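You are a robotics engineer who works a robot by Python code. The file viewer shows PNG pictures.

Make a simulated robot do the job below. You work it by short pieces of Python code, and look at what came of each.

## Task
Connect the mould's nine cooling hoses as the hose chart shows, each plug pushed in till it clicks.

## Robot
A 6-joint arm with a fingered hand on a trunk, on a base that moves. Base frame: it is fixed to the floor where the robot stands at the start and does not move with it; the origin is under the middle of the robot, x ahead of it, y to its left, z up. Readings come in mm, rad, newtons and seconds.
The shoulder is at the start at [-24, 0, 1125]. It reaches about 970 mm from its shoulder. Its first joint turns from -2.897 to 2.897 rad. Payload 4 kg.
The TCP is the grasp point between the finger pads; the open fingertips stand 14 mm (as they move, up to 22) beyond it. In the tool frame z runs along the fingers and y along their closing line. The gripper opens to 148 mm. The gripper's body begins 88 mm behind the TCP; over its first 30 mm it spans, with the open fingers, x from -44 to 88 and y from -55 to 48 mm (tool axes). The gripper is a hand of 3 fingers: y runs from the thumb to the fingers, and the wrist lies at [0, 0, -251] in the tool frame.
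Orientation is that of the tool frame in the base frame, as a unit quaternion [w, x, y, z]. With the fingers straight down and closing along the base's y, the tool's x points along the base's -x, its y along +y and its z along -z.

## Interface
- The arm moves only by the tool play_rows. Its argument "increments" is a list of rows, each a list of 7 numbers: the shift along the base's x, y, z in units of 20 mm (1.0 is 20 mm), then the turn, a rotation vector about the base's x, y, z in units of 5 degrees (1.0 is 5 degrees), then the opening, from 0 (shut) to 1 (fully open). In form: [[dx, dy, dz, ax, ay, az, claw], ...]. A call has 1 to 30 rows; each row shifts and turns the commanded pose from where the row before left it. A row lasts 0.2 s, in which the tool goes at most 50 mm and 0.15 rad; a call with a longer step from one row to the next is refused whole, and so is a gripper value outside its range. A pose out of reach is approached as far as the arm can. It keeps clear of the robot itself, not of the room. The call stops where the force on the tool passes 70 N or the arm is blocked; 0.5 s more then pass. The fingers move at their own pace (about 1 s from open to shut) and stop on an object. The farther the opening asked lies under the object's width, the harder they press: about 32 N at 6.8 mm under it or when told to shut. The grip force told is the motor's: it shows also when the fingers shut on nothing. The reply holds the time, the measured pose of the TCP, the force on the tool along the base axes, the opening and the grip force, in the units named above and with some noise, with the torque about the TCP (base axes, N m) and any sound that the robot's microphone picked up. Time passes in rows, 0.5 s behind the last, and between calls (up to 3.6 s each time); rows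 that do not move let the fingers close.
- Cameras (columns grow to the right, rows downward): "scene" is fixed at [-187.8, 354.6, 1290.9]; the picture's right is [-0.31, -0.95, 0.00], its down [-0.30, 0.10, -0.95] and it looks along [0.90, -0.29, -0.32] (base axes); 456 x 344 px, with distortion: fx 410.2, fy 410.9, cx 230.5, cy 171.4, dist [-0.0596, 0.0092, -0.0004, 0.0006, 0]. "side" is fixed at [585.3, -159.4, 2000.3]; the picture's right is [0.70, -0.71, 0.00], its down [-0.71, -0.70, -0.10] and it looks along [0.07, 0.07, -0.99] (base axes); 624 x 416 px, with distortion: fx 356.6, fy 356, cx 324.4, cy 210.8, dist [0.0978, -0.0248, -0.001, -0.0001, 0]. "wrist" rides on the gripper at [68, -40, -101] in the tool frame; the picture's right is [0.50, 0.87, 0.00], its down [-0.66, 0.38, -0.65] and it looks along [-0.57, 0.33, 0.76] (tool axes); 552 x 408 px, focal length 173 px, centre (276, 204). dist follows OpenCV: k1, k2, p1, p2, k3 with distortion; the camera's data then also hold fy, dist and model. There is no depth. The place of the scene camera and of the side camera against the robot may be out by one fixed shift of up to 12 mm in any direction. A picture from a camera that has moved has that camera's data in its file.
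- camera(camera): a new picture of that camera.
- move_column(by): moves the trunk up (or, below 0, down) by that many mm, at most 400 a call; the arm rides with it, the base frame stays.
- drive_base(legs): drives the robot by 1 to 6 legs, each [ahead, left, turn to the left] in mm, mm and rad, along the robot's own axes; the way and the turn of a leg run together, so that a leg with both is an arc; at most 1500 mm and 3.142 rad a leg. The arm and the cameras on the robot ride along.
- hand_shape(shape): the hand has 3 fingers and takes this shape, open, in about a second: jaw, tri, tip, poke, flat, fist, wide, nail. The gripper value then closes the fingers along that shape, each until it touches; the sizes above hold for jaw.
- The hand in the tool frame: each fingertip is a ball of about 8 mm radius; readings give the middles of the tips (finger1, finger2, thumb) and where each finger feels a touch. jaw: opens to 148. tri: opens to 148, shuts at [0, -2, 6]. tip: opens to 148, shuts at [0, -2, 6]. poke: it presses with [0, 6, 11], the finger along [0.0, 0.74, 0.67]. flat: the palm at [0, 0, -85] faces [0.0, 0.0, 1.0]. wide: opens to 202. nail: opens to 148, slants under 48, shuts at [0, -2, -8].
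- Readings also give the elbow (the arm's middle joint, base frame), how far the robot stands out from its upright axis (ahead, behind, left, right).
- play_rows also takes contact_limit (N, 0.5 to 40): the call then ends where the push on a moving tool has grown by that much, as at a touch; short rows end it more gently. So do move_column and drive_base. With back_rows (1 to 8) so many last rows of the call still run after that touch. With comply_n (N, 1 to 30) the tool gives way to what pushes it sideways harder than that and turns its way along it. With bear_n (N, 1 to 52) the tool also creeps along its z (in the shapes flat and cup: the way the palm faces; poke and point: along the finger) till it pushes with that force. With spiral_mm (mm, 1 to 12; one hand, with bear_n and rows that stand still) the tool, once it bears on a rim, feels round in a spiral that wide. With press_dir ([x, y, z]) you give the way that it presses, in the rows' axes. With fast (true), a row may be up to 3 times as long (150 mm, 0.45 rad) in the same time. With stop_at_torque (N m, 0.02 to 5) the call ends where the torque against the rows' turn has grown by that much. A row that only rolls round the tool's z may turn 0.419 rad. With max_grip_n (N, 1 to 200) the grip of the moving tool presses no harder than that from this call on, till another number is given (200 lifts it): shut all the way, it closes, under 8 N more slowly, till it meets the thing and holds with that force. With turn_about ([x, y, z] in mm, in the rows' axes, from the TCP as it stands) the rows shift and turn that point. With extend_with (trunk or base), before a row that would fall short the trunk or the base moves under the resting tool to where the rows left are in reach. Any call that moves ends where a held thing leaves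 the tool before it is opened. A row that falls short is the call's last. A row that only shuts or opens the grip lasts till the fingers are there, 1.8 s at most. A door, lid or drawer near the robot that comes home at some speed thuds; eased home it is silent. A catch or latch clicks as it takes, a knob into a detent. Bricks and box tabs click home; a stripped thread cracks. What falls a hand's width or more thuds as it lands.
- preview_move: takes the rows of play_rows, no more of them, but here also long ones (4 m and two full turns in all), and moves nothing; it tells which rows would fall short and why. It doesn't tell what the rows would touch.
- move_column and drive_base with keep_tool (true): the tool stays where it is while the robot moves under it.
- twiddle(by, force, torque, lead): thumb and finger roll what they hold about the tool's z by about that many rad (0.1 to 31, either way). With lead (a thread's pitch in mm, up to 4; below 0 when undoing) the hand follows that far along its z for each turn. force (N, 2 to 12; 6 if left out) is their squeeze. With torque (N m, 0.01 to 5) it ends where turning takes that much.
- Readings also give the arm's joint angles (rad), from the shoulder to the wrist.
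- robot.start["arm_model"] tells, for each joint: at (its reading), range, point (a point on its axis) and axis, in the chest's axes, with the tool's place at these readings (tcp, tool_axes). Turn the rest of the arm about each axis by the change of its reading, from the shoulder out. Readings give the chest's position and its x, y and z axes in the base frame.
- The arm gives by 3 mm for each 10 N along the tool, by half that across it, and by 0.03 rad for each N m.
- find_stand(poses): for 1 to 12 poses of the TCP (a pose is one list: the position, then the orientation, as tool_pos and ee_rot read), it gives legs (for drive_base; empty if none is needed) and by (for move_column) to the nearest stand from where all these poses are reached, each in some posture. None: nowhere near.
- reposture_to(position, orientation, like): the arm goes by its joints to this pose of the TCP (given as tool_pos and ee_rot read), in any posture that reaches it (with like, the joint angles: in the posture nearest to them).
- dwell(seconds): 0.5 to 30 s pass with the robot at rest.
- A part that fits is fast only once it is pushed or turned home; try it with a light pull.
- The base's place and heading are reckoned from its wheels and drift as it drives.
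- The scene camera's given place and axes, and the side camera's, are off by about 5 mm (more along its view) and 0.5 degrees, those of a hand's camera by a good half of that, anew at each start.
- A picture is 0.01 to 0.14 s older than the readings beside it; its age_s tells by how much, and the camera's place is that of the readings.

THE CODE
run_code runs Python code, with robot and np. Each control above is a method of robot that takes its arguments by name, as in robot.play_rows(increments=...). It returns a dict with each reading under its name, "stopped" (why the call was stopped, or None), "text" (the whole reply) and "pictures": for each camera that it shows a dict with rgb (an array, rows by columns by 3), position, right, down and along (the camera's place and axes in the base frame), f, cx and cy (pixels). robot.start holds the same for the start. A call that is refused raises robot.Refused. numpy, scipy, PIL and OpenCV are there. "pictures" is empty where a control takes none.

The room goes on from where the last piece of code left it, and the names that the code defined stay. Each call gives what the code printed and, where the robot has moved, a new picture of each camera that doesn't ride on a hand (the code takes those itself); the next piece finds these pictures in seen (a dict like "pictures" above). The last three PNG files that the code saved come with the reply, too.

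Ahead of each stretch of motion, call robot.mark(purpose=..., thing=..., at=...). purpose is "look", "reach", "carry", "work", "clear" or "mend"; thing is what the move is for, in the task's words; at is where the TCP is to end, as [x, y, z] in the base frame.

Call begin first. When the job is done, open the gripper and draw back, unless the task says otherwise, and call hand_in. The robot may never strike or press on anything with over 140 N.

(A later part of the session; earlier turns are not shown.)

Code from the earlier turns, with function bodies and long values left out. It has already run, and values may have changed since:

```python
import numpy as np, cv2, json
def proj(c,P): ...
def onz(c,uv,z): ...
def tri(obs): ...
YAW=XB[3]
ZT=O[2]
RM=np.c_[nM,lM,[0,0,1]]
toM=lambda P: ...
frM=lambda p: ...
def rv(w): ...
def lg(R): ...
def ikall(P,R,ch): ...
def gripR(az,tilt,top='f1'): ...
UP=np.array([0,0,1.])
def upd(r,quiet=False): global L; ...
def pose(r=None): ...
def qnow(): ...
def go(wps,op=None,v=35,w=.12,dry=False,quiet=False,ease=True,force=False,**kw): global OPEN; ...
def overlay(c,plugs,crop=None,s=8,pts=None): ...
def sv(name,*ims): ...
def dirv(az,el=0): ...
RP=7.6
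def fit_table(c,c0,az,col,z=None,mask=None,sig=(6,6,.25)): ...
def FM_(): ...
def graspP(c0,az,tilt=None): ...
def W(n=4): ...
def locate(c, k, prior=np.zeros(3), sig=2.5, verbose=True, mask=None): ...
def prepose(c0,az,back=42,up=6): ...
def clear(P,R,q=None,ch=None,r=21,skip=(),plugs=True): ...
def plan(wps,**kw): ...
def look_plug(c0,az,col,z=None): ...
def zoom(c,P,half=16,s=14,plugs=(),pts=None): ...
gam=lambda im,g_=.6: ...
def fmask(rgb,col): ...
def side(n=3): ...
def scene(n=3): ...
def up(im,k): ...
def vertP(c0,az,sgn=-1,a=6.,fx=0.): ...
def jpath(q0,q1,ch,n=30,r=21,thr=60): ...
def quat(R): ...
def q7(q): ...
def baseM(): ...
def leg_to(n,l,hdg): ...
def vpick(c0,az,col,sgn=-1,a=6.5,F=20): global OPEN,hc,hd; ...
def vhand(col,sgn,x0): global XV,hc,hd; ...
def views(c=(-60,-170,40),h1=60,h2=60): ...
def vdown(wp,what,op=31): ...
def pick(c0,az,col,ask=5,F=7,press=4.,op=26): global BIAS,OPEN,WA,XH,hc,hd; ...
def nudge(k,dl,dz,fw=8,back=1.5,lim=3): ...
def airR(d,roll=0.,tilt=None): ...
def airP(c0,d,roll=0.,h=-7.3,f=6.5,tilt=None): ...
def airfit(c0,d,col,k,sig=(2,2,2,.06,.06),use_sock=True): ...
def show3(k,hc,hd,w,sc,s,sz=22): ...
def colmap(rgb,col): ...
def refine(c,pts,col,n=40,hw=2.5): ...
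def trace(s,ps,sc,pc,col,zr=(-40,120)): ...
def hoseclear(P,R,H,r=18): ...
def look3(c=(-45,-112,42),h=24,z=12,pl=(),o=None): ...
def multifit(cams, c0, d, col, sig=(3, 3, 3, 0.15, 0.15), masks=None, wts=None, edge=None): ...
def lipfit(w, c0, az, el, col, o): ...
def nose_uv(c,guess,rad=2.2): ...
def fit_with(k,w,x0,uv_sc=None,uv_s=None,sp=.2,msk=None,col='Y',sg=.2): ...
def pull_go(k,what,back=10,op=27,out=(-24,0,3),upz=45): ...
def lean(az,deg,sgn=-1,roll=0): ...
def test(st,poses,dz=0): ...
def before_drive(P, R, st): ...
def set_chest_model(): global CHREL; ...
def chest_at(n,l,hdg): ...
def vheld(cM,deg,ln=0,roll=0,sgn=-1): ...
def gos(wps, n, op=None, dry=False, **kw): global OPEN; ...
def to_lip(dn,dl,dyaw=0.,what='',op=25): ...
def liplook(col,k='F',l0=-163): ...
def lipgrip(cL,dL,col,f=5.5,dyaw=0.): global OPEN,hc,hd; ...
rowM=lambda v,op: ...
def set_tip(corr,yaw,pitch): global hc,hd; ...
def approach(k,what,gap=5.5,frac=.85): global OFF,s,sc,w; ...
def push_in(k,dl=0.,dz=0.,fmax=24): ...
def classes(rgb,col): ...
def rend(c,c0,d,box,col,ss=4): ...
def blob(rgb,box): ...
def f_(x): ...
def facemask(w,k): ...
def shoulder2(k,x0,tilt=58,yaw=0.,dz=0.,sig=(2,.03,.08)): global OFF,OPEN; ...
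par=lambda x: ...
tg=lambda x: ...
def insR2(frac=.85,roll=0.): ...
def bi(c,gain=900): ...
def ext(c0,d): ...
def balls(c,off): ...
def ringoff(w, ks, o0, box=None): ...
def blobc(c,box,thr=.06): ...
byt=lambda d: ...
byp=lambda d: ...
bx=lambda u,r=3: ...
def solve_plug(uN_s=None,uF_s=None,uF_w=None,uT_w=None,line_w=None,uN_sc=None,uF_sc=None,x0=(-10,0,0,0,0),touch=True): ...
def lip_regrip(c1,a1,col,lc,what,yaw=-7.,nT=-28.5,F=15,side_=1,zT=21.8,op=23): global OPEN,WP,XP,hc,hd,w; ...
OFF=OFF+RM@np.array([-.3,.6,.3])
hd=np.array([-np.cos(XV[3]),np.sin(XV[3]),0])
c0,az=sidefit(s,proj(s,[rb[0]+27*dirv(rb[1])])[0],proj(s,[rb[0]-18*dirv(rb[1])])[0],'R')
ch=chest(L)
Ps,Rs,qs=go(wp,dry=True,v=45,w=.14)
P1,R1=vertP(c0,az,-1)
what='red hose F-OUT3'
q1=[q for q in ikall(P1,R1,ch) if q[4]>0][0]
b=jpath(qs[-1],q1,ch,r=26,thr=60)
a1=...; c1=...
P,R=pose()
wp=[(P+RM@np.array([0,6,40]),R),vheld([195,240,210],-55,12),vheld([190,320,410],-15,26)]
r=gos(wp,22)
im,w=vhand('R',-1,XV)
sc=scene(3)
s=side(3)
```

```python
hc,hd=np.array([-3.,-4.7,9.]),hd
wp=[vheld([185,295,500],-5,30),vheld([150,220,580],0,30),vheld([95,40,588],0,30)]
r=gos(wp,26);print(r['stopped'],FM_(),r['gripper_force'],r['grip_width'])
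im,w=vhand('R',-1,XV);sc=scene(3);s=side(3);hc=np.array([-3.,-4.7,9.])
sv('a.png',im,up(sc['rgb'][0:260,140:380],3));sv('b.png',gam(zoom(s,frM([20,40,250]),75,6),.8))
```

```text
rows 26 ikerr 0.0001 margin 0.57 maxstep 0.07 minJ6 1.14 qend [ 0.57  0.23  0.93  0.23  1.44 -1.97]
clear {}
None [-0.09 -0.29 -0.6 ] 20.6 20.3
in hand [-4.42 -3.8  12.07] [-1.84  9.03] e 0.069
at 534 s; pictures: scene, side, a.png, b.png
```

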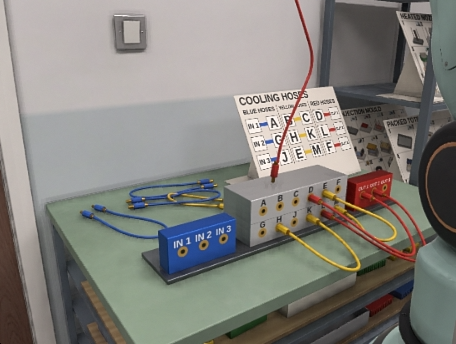

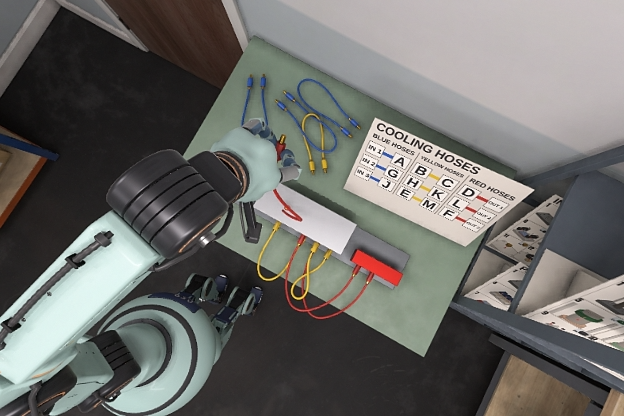

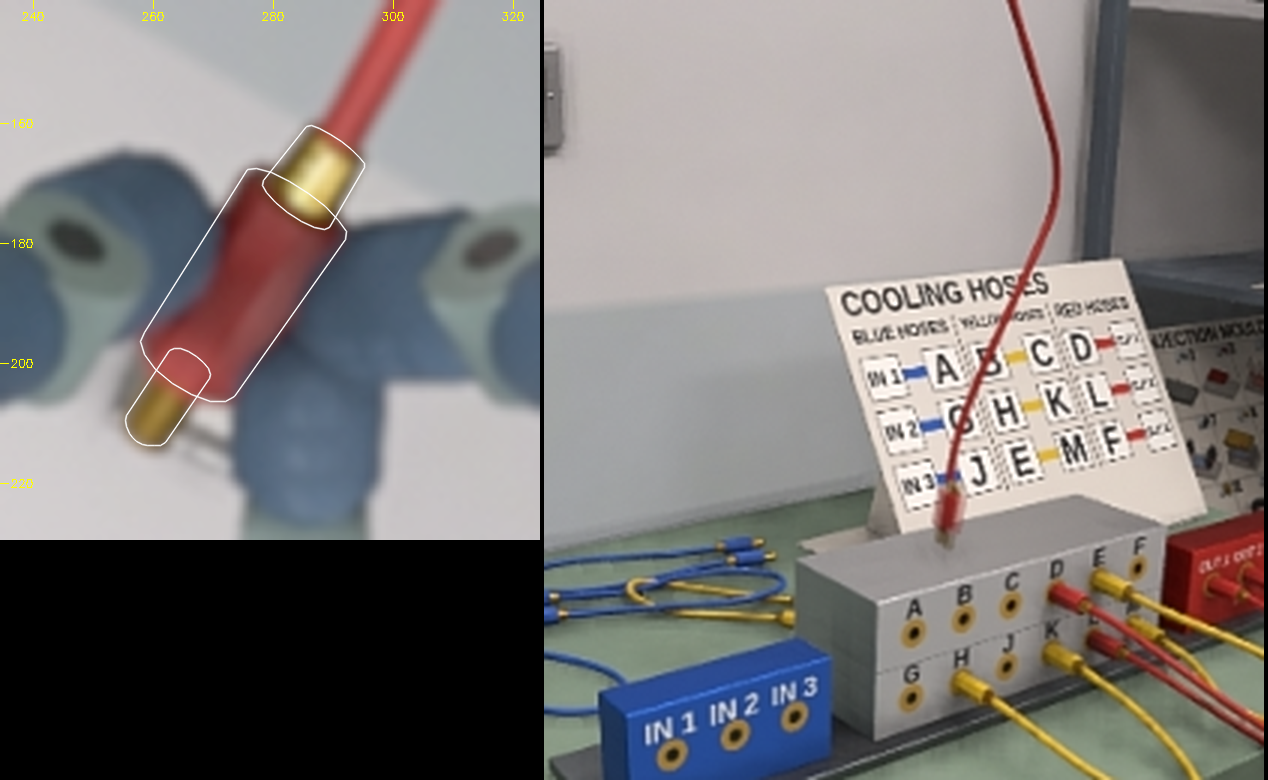

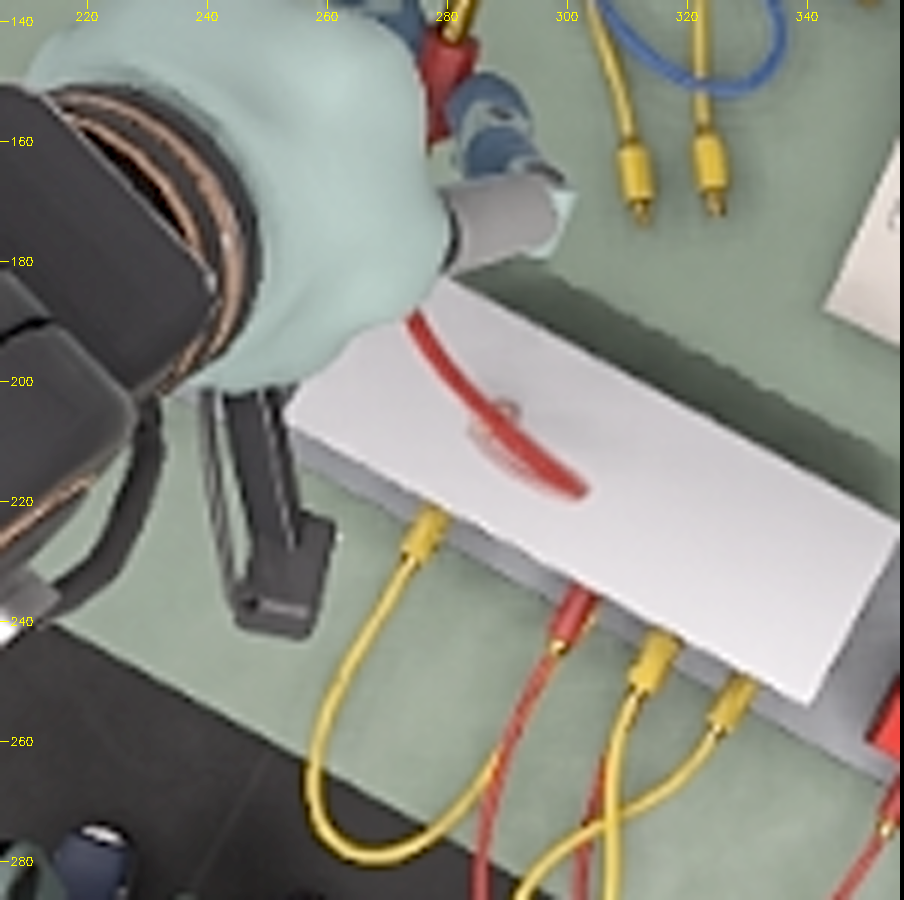

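```python
sc=scene(10);s=side(10)
sv('a.png',gam(overlay(sc,[],(255,145,295,195),12),.8),gam(overlay(s,[],(265,185,315,235),12),.8))
T,res_=tri([(sc,np.array([274,182.])),(s,np.array([287.5,206.5]))]);P,R=pose();print(toM(T),res_,'offset',toM(T)-toM(P+R@hc))
```

```text
[ 45.11  51.56 120.31] [array([-1.7, -0.3]), array([0.4, 1.3])] offset [ -50.87   12.18 -466.01]
at 539 s; pictures: a.png
```

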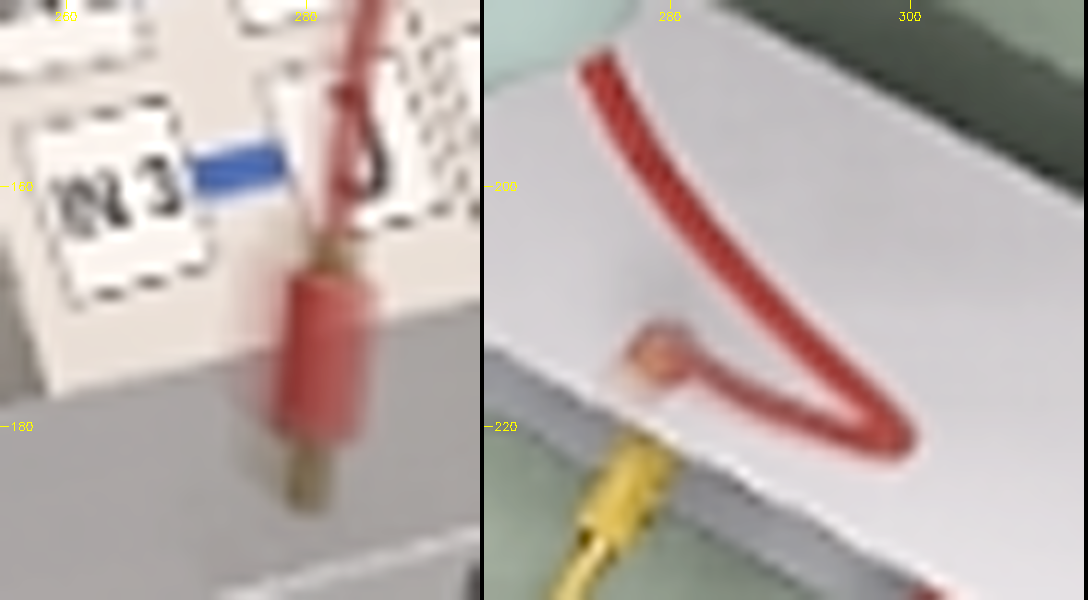

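```python
T,res_=tri([(sc,np.array([280,183.])),(s,np.array([279.3,214.]))]);print(toM(T),res_,'offset',toM(T)-toM(P+R@hc))
Kn,res_=tri([(sc,np.array([311,62.])),(s,np.array([299.5,221.]))]);print('knee',toM(Kn),res_)
```

```text
[ 14.91  60.45 128.88] [array([-1.6, -0.3]), array([0.4, 1.2])] offset [ -81.07   21.07 -457.44]
knee [ 20.64 -20.61 375.57] [array([0.5, 0.1]), array([-0.1, -0.5])]
at 539 s; pictures: none, as the robot has not moved
```

```python
wp=[vheld([55,-90,586],0,30),vheld([42,-165,555],0,30),vheld([39,-174,492],0,30)]
r=gos(wp,26);print(r['stopped'],FM_(),r['gripper_force'],r['grip_width'])
sc=scene(4);s=side(4)
pt=[frM([-42,-153,35])]
sv('a.png',gam(zoom(sc,pt[0],35,10,pts=proj(sc,pt)),.8),gam(zoom(s,pt[0],35,10,pts=proj(s,pt)),.8))
```

```text
rows 26 ikerr 0.0002 margin 0.41 maxstep 0.09 minJ6 1.35 qend [ 1.01  0.38  1.03  0.45  1.35 -2.45]
clear {}
None [-0.18 -0.26 -0.6 ] 19.5 20.1
at 546 s; pictures: scene, side, a.png
```

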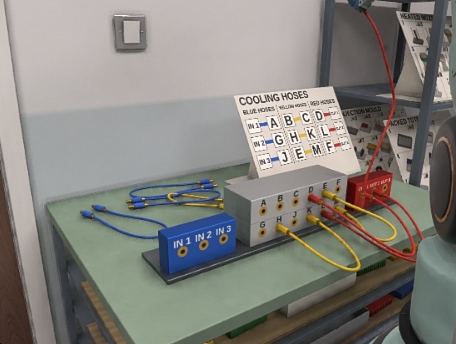

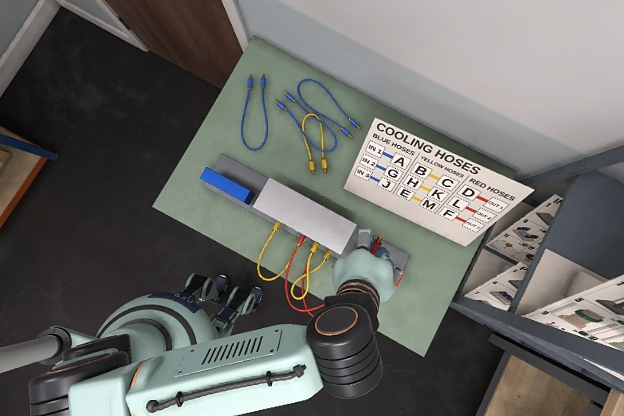

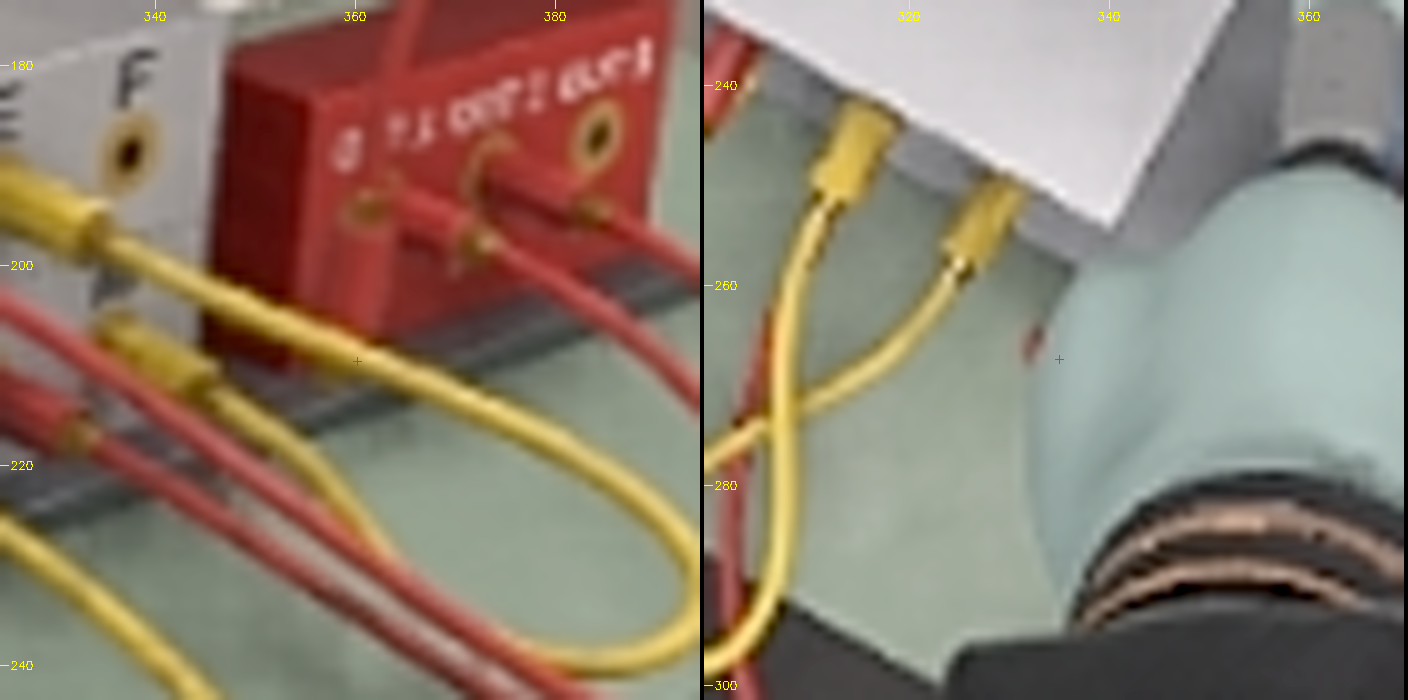

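```python
wp=[vheld([36,-179,452],0,30),vheld([15,-180,335],0,16),vheld([-25,-185,230],0,8)]
r=gos(wp,24);print(r['stopped'],FM_(),r['gripper_force'],r['grip_width'])
sc=scene(3);s=side(3);w=W(2)
sv('a.png',gam(zoom(sc,frM([-90,-160,80]),55,7),.8),gam(zoom(s,frM([-90,-160,60]),55,7),.8));sv('b.png',up(w['rgb'],2))
```

```text
rows 24 ikerr 0.0002 margin 0.48 maxstep 0.04 minJ6 1.02 qend [ 0.96  0.5   1.49  0.18  1.02 -2.48]
clear {}
None [ 0.02 -0.63 -1.3 ] 19.9 20.0
at 552 s; pictures: scene, side, a.png, b.png
```

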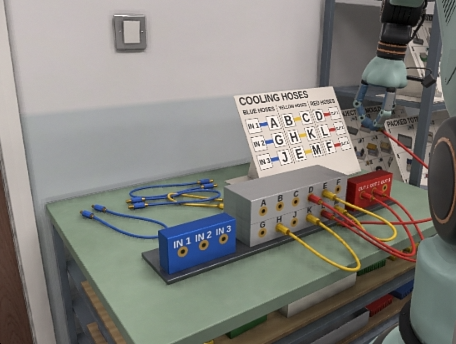

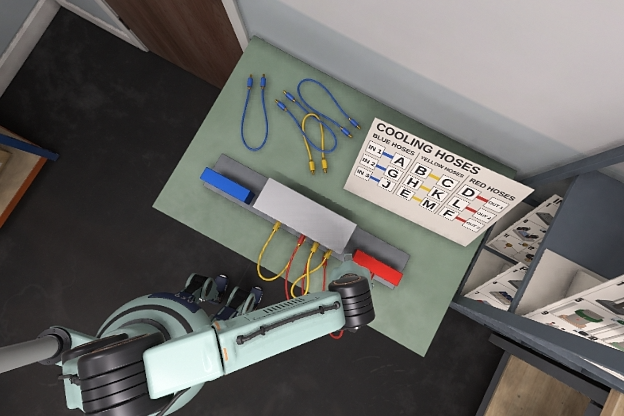

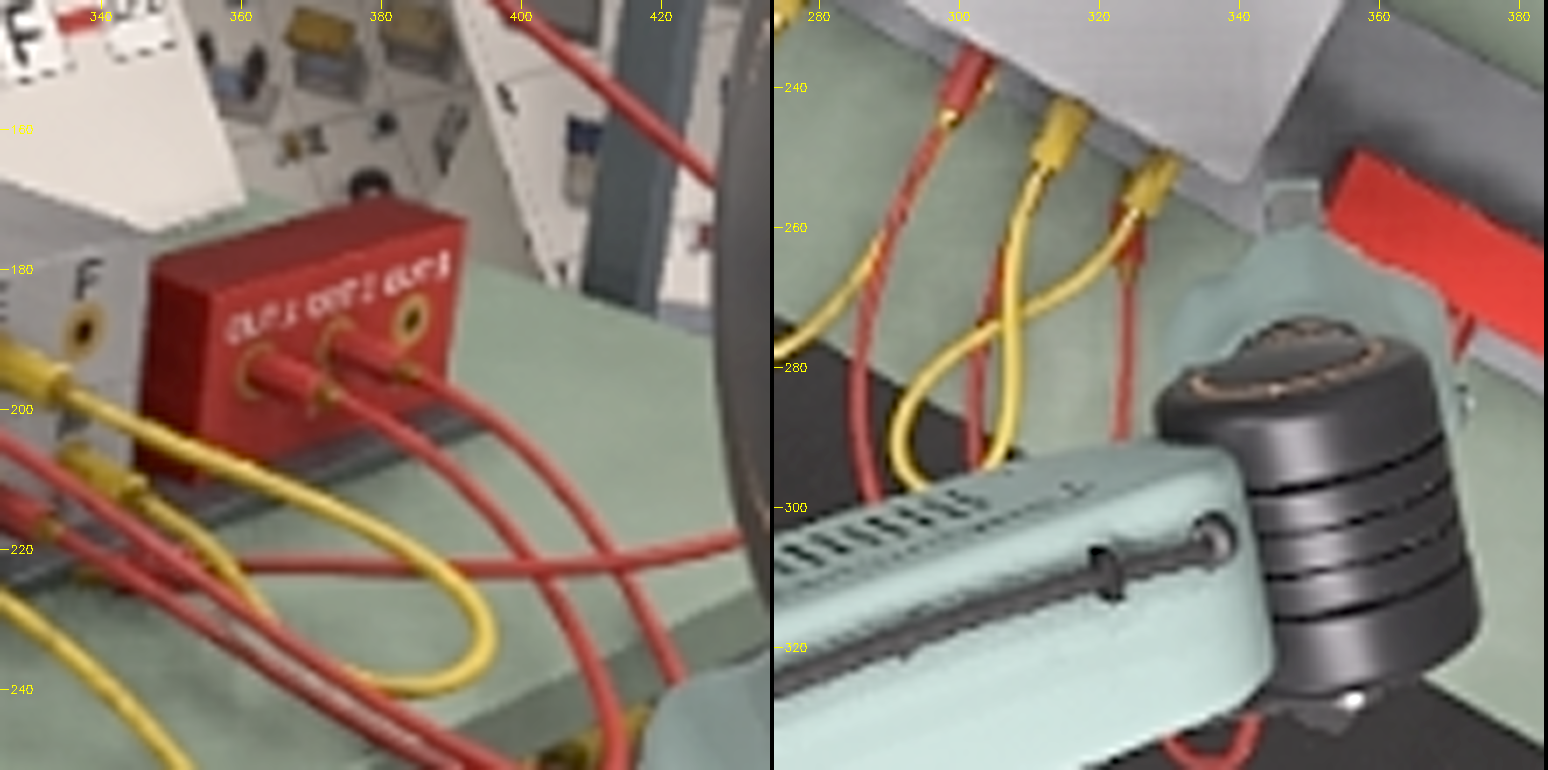

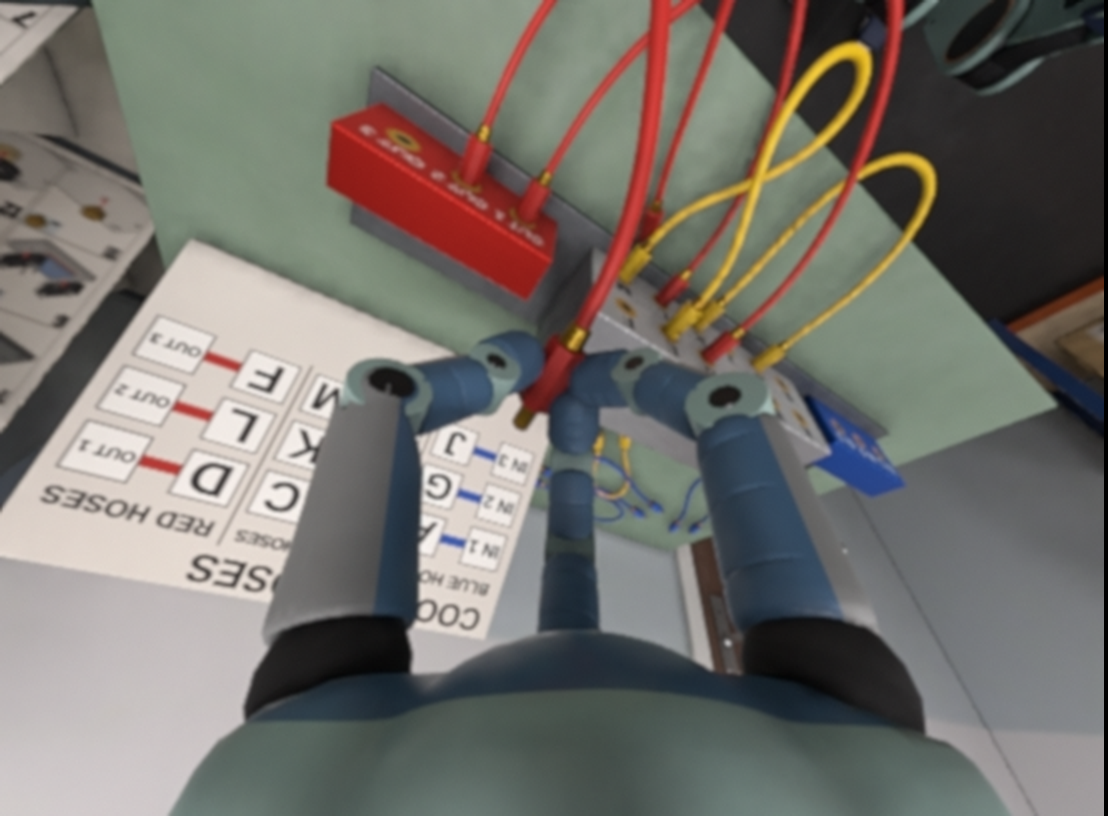

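```python
robot.mark(purpose='mend',thing=what+', draw the free plug out from under the M plug',at=list(map(float,vheld([-4,-202,456],0,30)[0])))
wp=[vheld([-35,-212,350],0,18),vheld([-25,-212,425],0,27),vheld([-4,-202,456],0,30)]
r=gos(wp,18);print(r['stopped'],FM_(),r['gripper_force'],r['grip_width'])
sc=scene(4);s=side(2);w=W(2)
pt=[frM([-80,-175,0]),frM([-60,-160,0])]
sv('a.png',gam(zoom(sc,frM([-70,-160,30]),35,11,pts=proj(sc,pt)),.8),gam(zoom(s,frM([-70,-160,30]),35,11,pts=proj(s,pt)),.8));sv('b.png',overlay(w,[],(150,0,450,220),4,proj(w,pt)))
```

```text
rows 18 ikerr 0.0001 margin 0.35 maxstep 0.04 minJ6 1.02 qend [ 1.11  0.33  1.2   0.5   1.27 -2.61]
clear {}
None [ 0.1  -0.03  0.1 ] 19.9 19.6
at 556 s; pictures: scene, side, a.png, b.png
```

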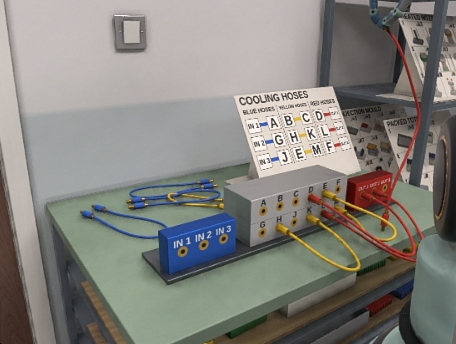

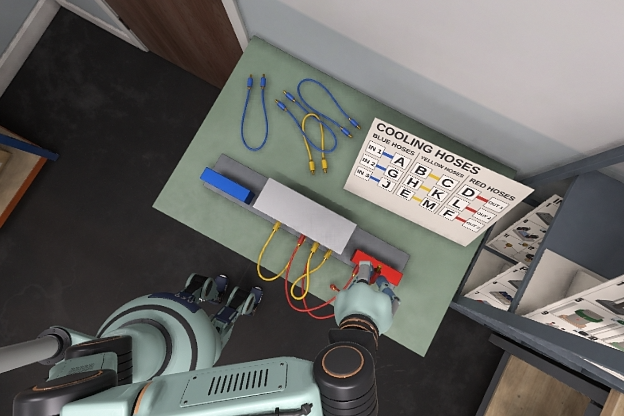

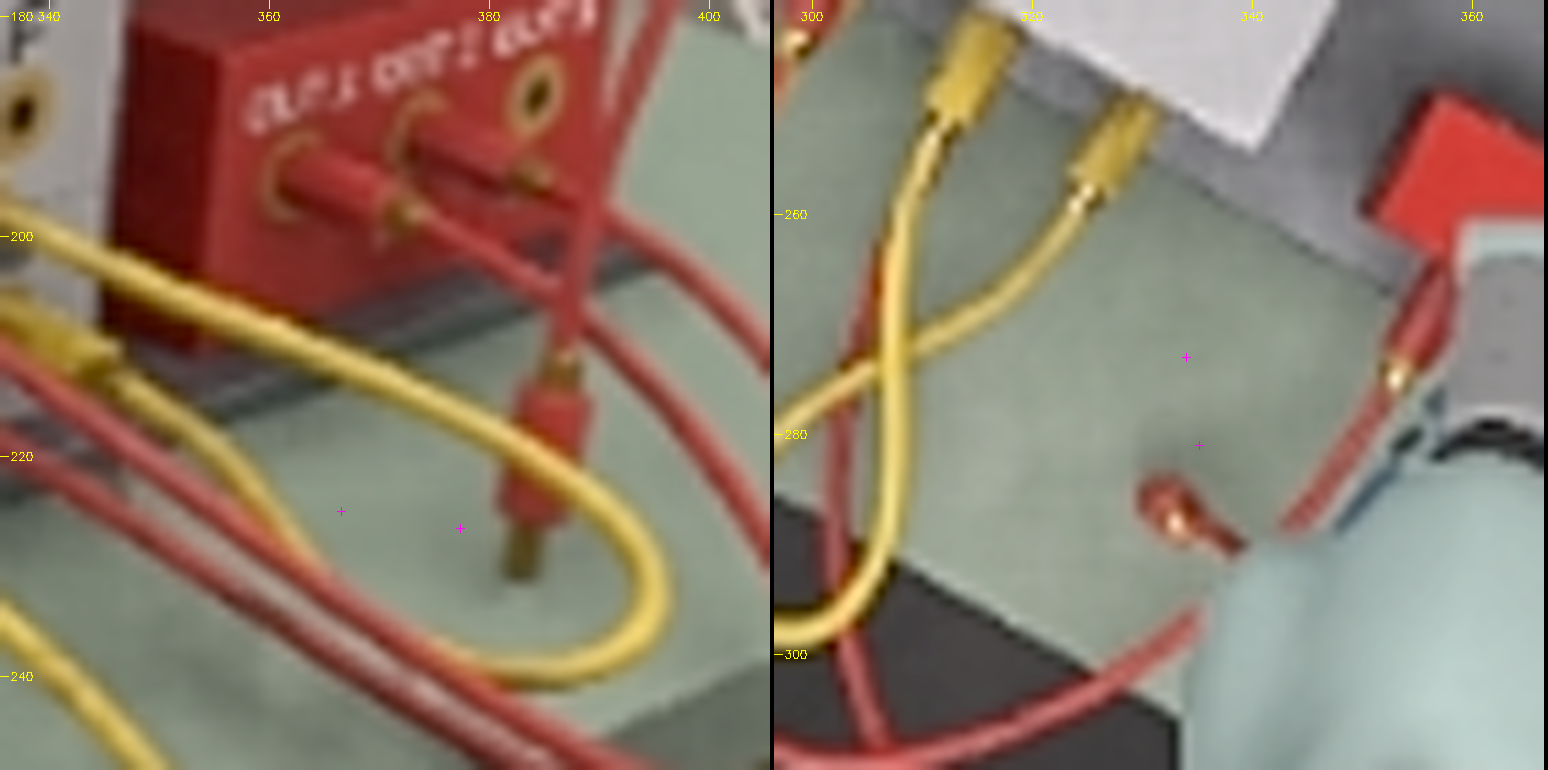

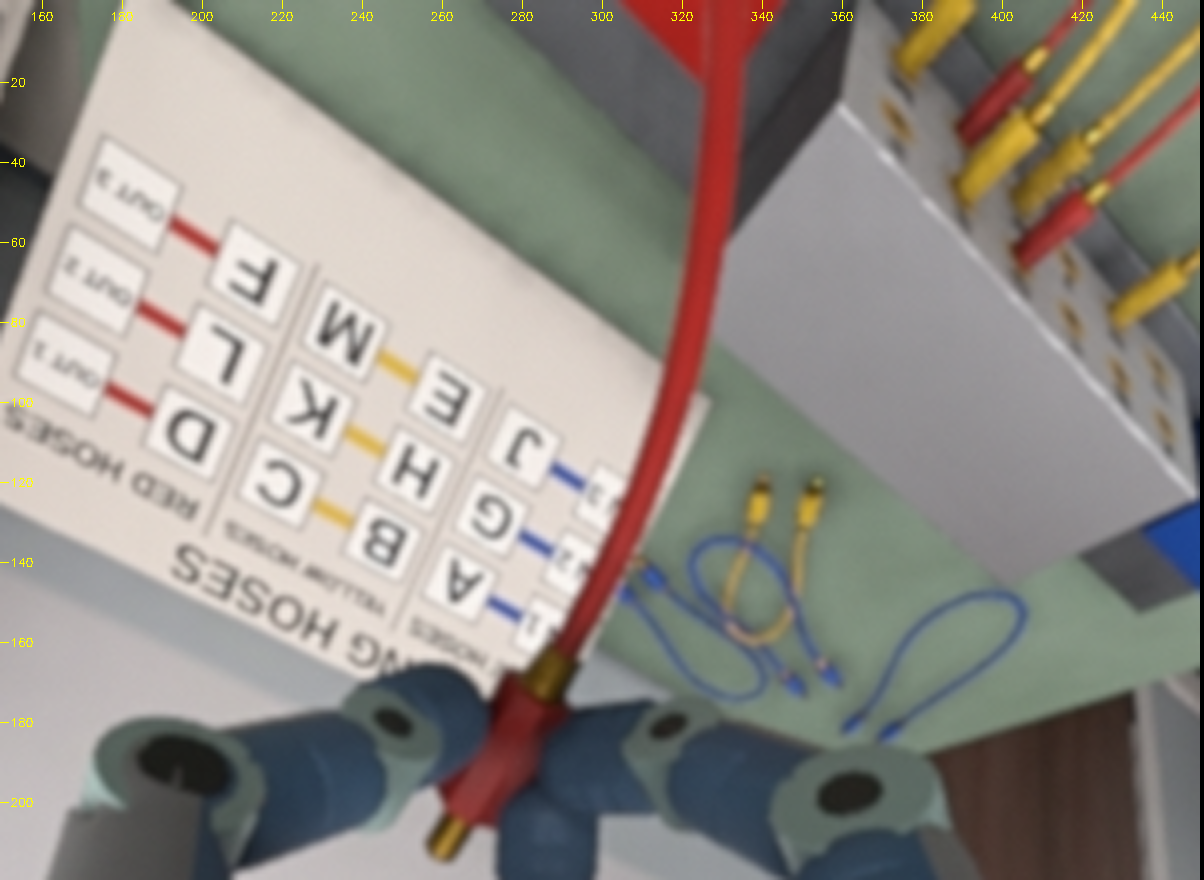

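```python
robot.mark(purpose='carry',thing=what,at=list(map(float,vheld([-60,-325,8],-15,0)[0])))
wp=[vheld([6,-207,420],0,27),vheld([-2,-238,325],0,16),vheld([-42,-295,180],-6,5),vheld([-62,-324,62],-12,0)]
r=gos(wp,26);print(r['stopped'],FM_(),r['gripper_force'],r['grip_width'])
im,w=vhand('R',-1,XV);sc=scene(3);s=side(3)
sv('a.png',gam(zoom(sc,frM([-90,-200,40]),55,7),.8),gam(zoom(s,frM([-120,-220,40]),55,7),.8));sv('b.png',up(w['rgb'],2))
print(locate(w,'OUT3',OFF))
```

```text
rows 26 ikerr 0.0001 margin 0.38 maxstep 0.05 minJ6 1.03 qend [ 1.1   1.    1.08  0.07  1.03 -2.36]
clear {'red': (16.7, 'sph15', 'row26')}
None [-0.73  0.01 -0.4 ] 19.6 19.5
in hand [-3.89 -4.06 11.23] [-2.91 15.15] e 0.270
rings [] off M [-3.3  2.1  1.9] res None dP [-1.53 -1.37  0.16]
[-3.77  1.05  1.9 ]
at 562 s; pictures: scene, side, a.png, b.png
```

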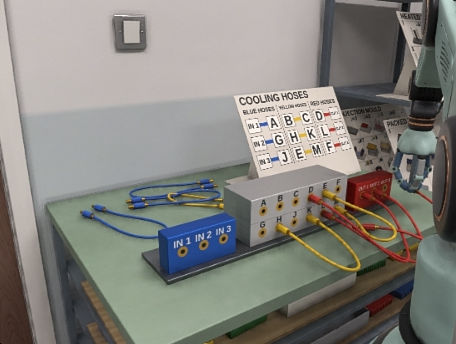

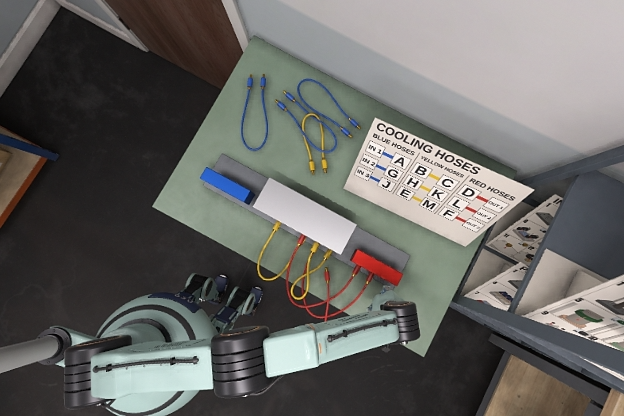

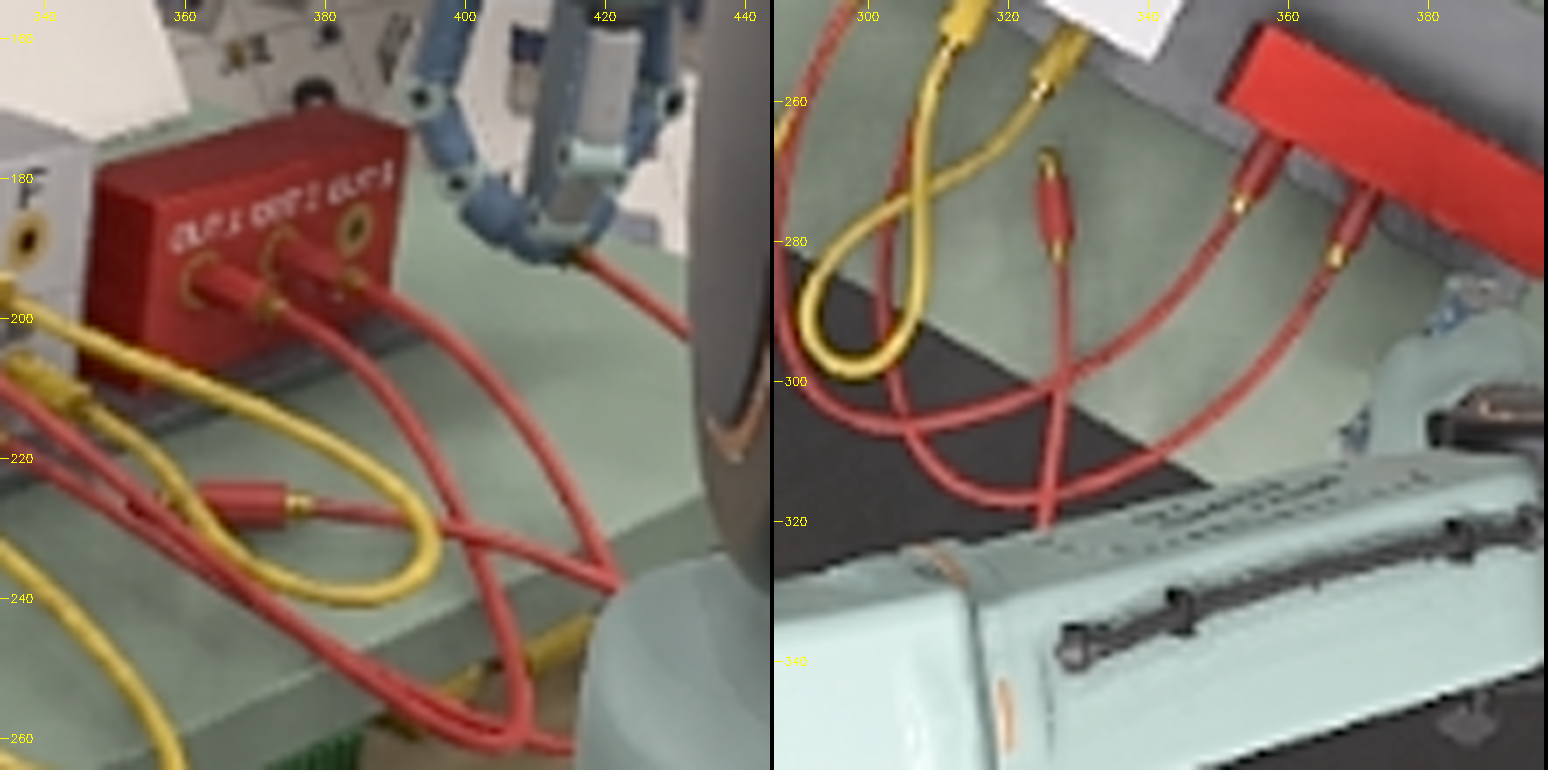

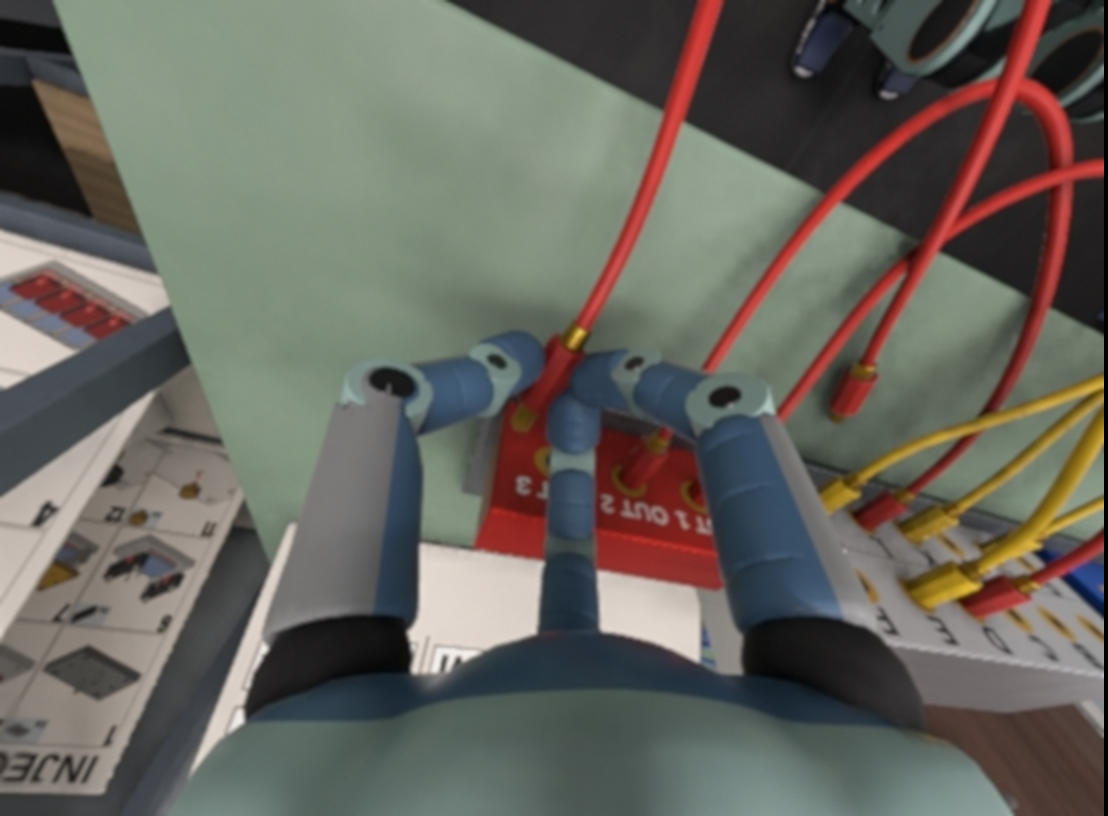

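```python
hc=np.array([-3.,-4.7,9.])
r=vdown([vheld([-63,-325,19],-12,0)],what)
print(FM_(),qnow());s=side(4);w=W(3)
c1,a1,e=fit_table(w,frM([-63,-325,RP]),YAW+np.radians(-12),'R',mask=fmask(w['rgb'],'R'));print(toM(c1),np.degrees(a1-YAW),e)
sv('a.png',gam(overlay(w,[(c1,dirv(a1))],s=6),.7))
Pp,Rp=prepose(c1,a1,back=36,up=6);P,R=pose()
# the hand must turn 90 deg about its axis and tilt
wp=[(P+(Pp-P)*.45+18*UP,rv(lg(Rp@R.T)*.6)@R),(Pp,Rp)];plan(wp,r=24,v=20,w=.15)
```

```text
STOPPED stopped in row 5: the force on the tool changed by as much as was asked; the commanded pose now lies on the row's line, as far along as the tool got
plug at [ -63.24 -324.3     7.1 ] [-0.42  0.34  0.2 ]
[0.4 0.3 0.4] [ 1.1   0.96  1.1   0.07  1.06 -2.38]
[ -66.03 -327.27    7.6 ] -11.269504697449543 0.03471919343065157
rows 20 ikerr 0.0000 margin 0.62 maxstep 0.13 minJ6 0.78 qend [ 1.39  0.92  1.72  1.68  0.78 -1.44]
clear {}
at 567 s; pictures: scene, side, a.png
```

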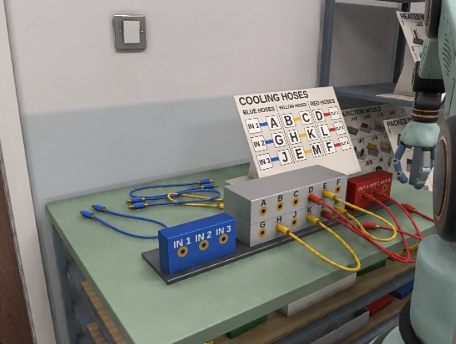

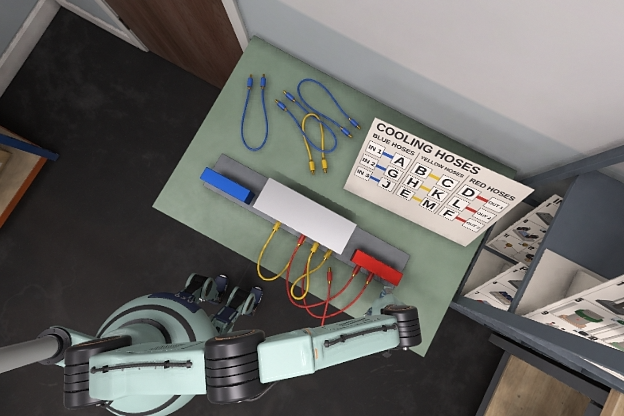

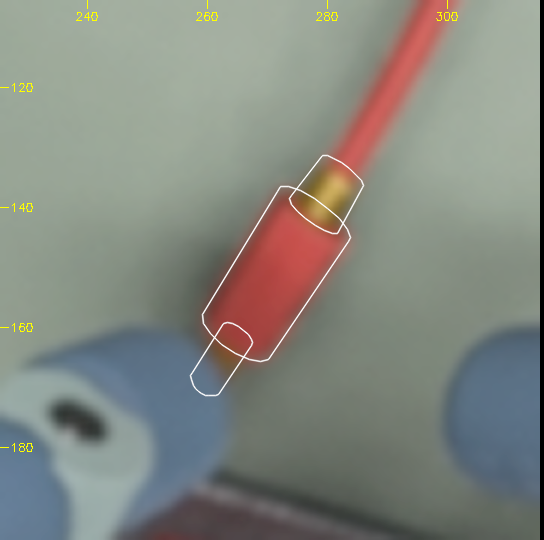

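```python
k='OUT3';robot.mark(purpose='reach',thing=what+', plug for OUT3',at=list(map(float,graspP(c1,a1)[0])))
r=go(wp,op=26/148,v=20,w=.15,quiet=True)
c1,a1,im,w=look_plug(c1,a1,'R');o=locate(w,k,OFF);print(ringoff(w,['OUT3','OUT2'],OFF))
cor=[frM([n,l,z])+OFF for n,l,z in((1.5,-332,7.5),(1.5,-332,82),(1.5,-332,45),(-14.5,-342,7.5),(-14.5,-320,7.5),(-14.5,-300,7.5),(10,-342,7.5))]
sv('a.png',gam(im,.75),gam(overlay(w,[],(250,90,350,190),7,proj(w,cor)),.65))
R2=gripR(YAW+np.radians(-10),np.radians(52));print({a_:(round(float(b_[0]),1),b_[1]) for a_,b_ in clear(frM([-26,-331,22]),R2,r=20).items() if b_[0]<25})
```

```text
wrist fit M [ -64.5  -324.98    7.6 ] dir -10.9 moved [1.5 2.3 0. ] err 0.028 dP [ 0.14 -2.    0.17]
rings [('OUT3', [3.4, 3.6], np.float64(11.01), 48)] off M [-2.3   2.94  2.89] res 0.0 dP [ 0.14 -2.    0.17]
[('OUT3', 48, array([0.87, 0.98]), 0.8), ('OUT2', 15, array([0.59, 1.91]), 0.11)]
{'red': (-1.4, 3), 'plate': (0.9, 20), 'table': (2.5, 11), 'plugOUT2': (23.7, 26)}
at 572 s; pictures: scene, side, a.png
```

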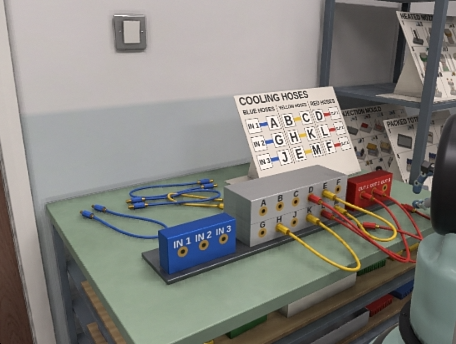

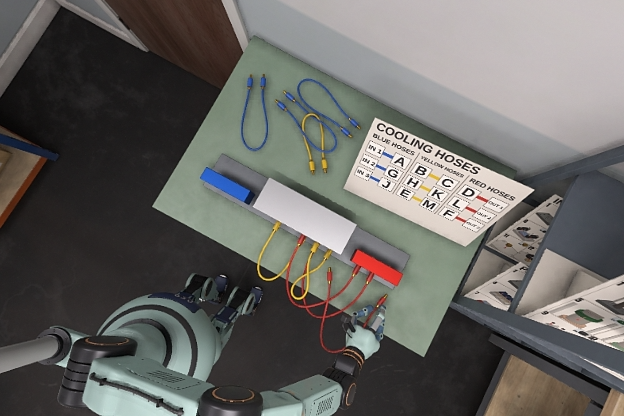

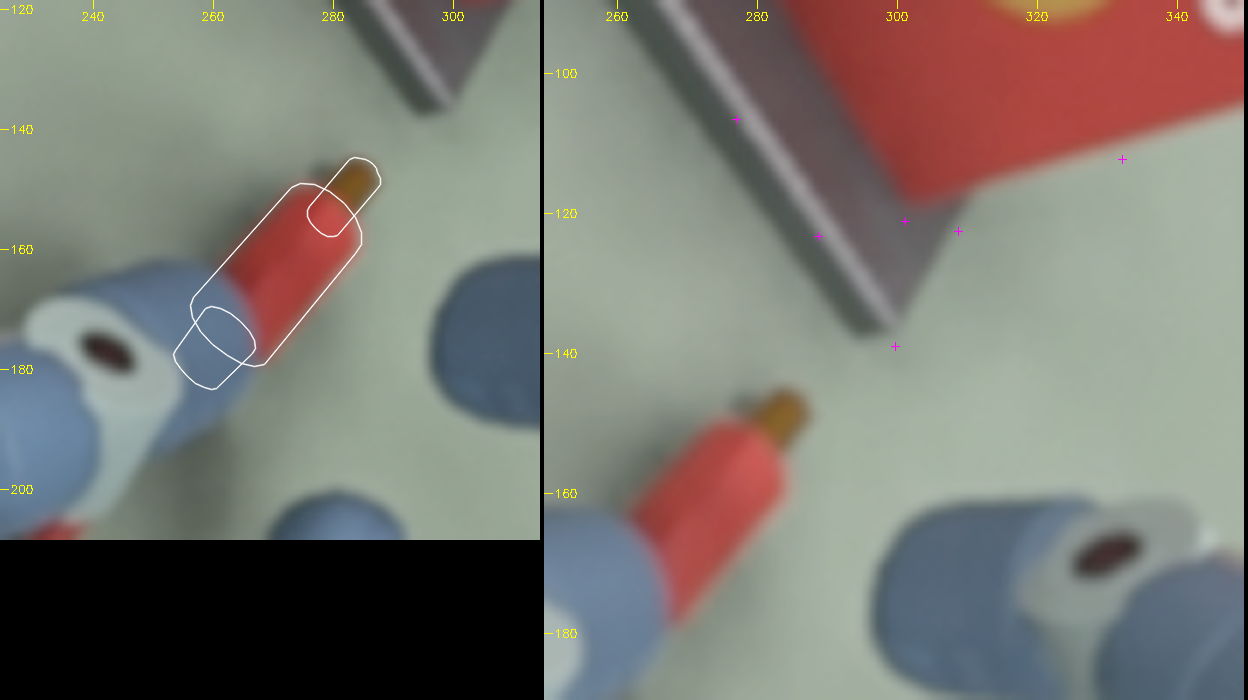

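```python
for z in(7.5,9.5):print(z,[toM(onz(w,uv,ZT+z)).round(1).tolist() for uv in((300,136.5),(302.5,119.2),(277.5,105))])
```

```text
7.5 [[-13.7, -340.0, 7.5], [3.4, -331.5, 7.5], [-14.5, -298.2, 7.5]]
9.5 [[-15.5, -338.5, 9.5], [1.3, -330.2, 9.5], [-16.3, -297.4, 9.5]]
at 572 s; pictures: none, as the robot has not moved
```

```python
OFF=RM@np.array([-2.5,2.3,2.])
ims=lip_regrip(c1,a1,'R',-331.6,what,yaw=-10.,nT=-28.,side_=-1,zT=22.3);sv('a.png',*ims)
s=side(2);P,R=pose();sv('b.png',gam(zoom(s,P+R@hc-OFF,14,22,plugs=[(P+R@hc-OFF,R@hd)]),.8))
```

```text
STOPPED stopped in row 5: the force on the tool changed by as much as was asked; the commanded pose now lies on the row's line, as far along as the tool got
down: TCP-Pg [0.9 0.8 1.9] F [-0.9 -0.5  2.7]
tips(f,s,h) [[18.2, 0.5, 12.0], [-2.2, 18.2, -11.1], [-2.9, -17.2, -10.5]] touch [None, None, [1.8, -16.3, -21.5]]
grip 4.9 15.4 [-0.3  0.9  3.3] None tcp z 18.1
tips(f,s,h) [[8.1, -0.1, 5.1], [0.7, 14.7, -8.3], [-1.5, -13.5, -9.5]] touch [[13.6, 0.3, -3.8], [1.1, 8.1, -9.5], [-0.0, -8.0, -12.2]]
in hand [  6.58  -0.35 -11.05] yaw,pitch [-1.17  0.08] tip [ 34.07  -0.91 -11.01] alts [(0.039, 0.1)] res [-0.72  0.13]
at lip None [ -28.6 -331.8   27. ] [0.3 0.2 1.1]
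tips(f,s,h) [[8.6, 0.1, 4.9], [-0.1, 13.0, -9.1], [-0.4, -13.4, -10.3]] touch [[14.1, 0.3, -1.4], [-0.0, 8.0, -11.1], [0.1, -7.6, -11.4]]
regrip None 15.2 15.6 [-1.4  0.4  2.6] [ -27.  -332.    23.1]
tips(f,s,h) [[14.1, 0.2, 8.2], [-0.8, 13.8, -9.0], [0.1, -11.1, -8.0]] touch [[16.8, 0.3, 1.5], [-0.9, 9.1, -7.3], [-1.2, -7.2, -7.6]]
in hand [ 5.89  0.67 -6.16] yaw,pitch [-3.18  0.57] tip [33.35 -0.86 -5.89] alts [(0.034, 0.6)] res [ 0.24 -0.41]
centre [ -21.1 -333.8   17.2] axis [ 0.99 -0.12  0.04]
at 580 s; pictures: scene, side, a.png, b.png
```

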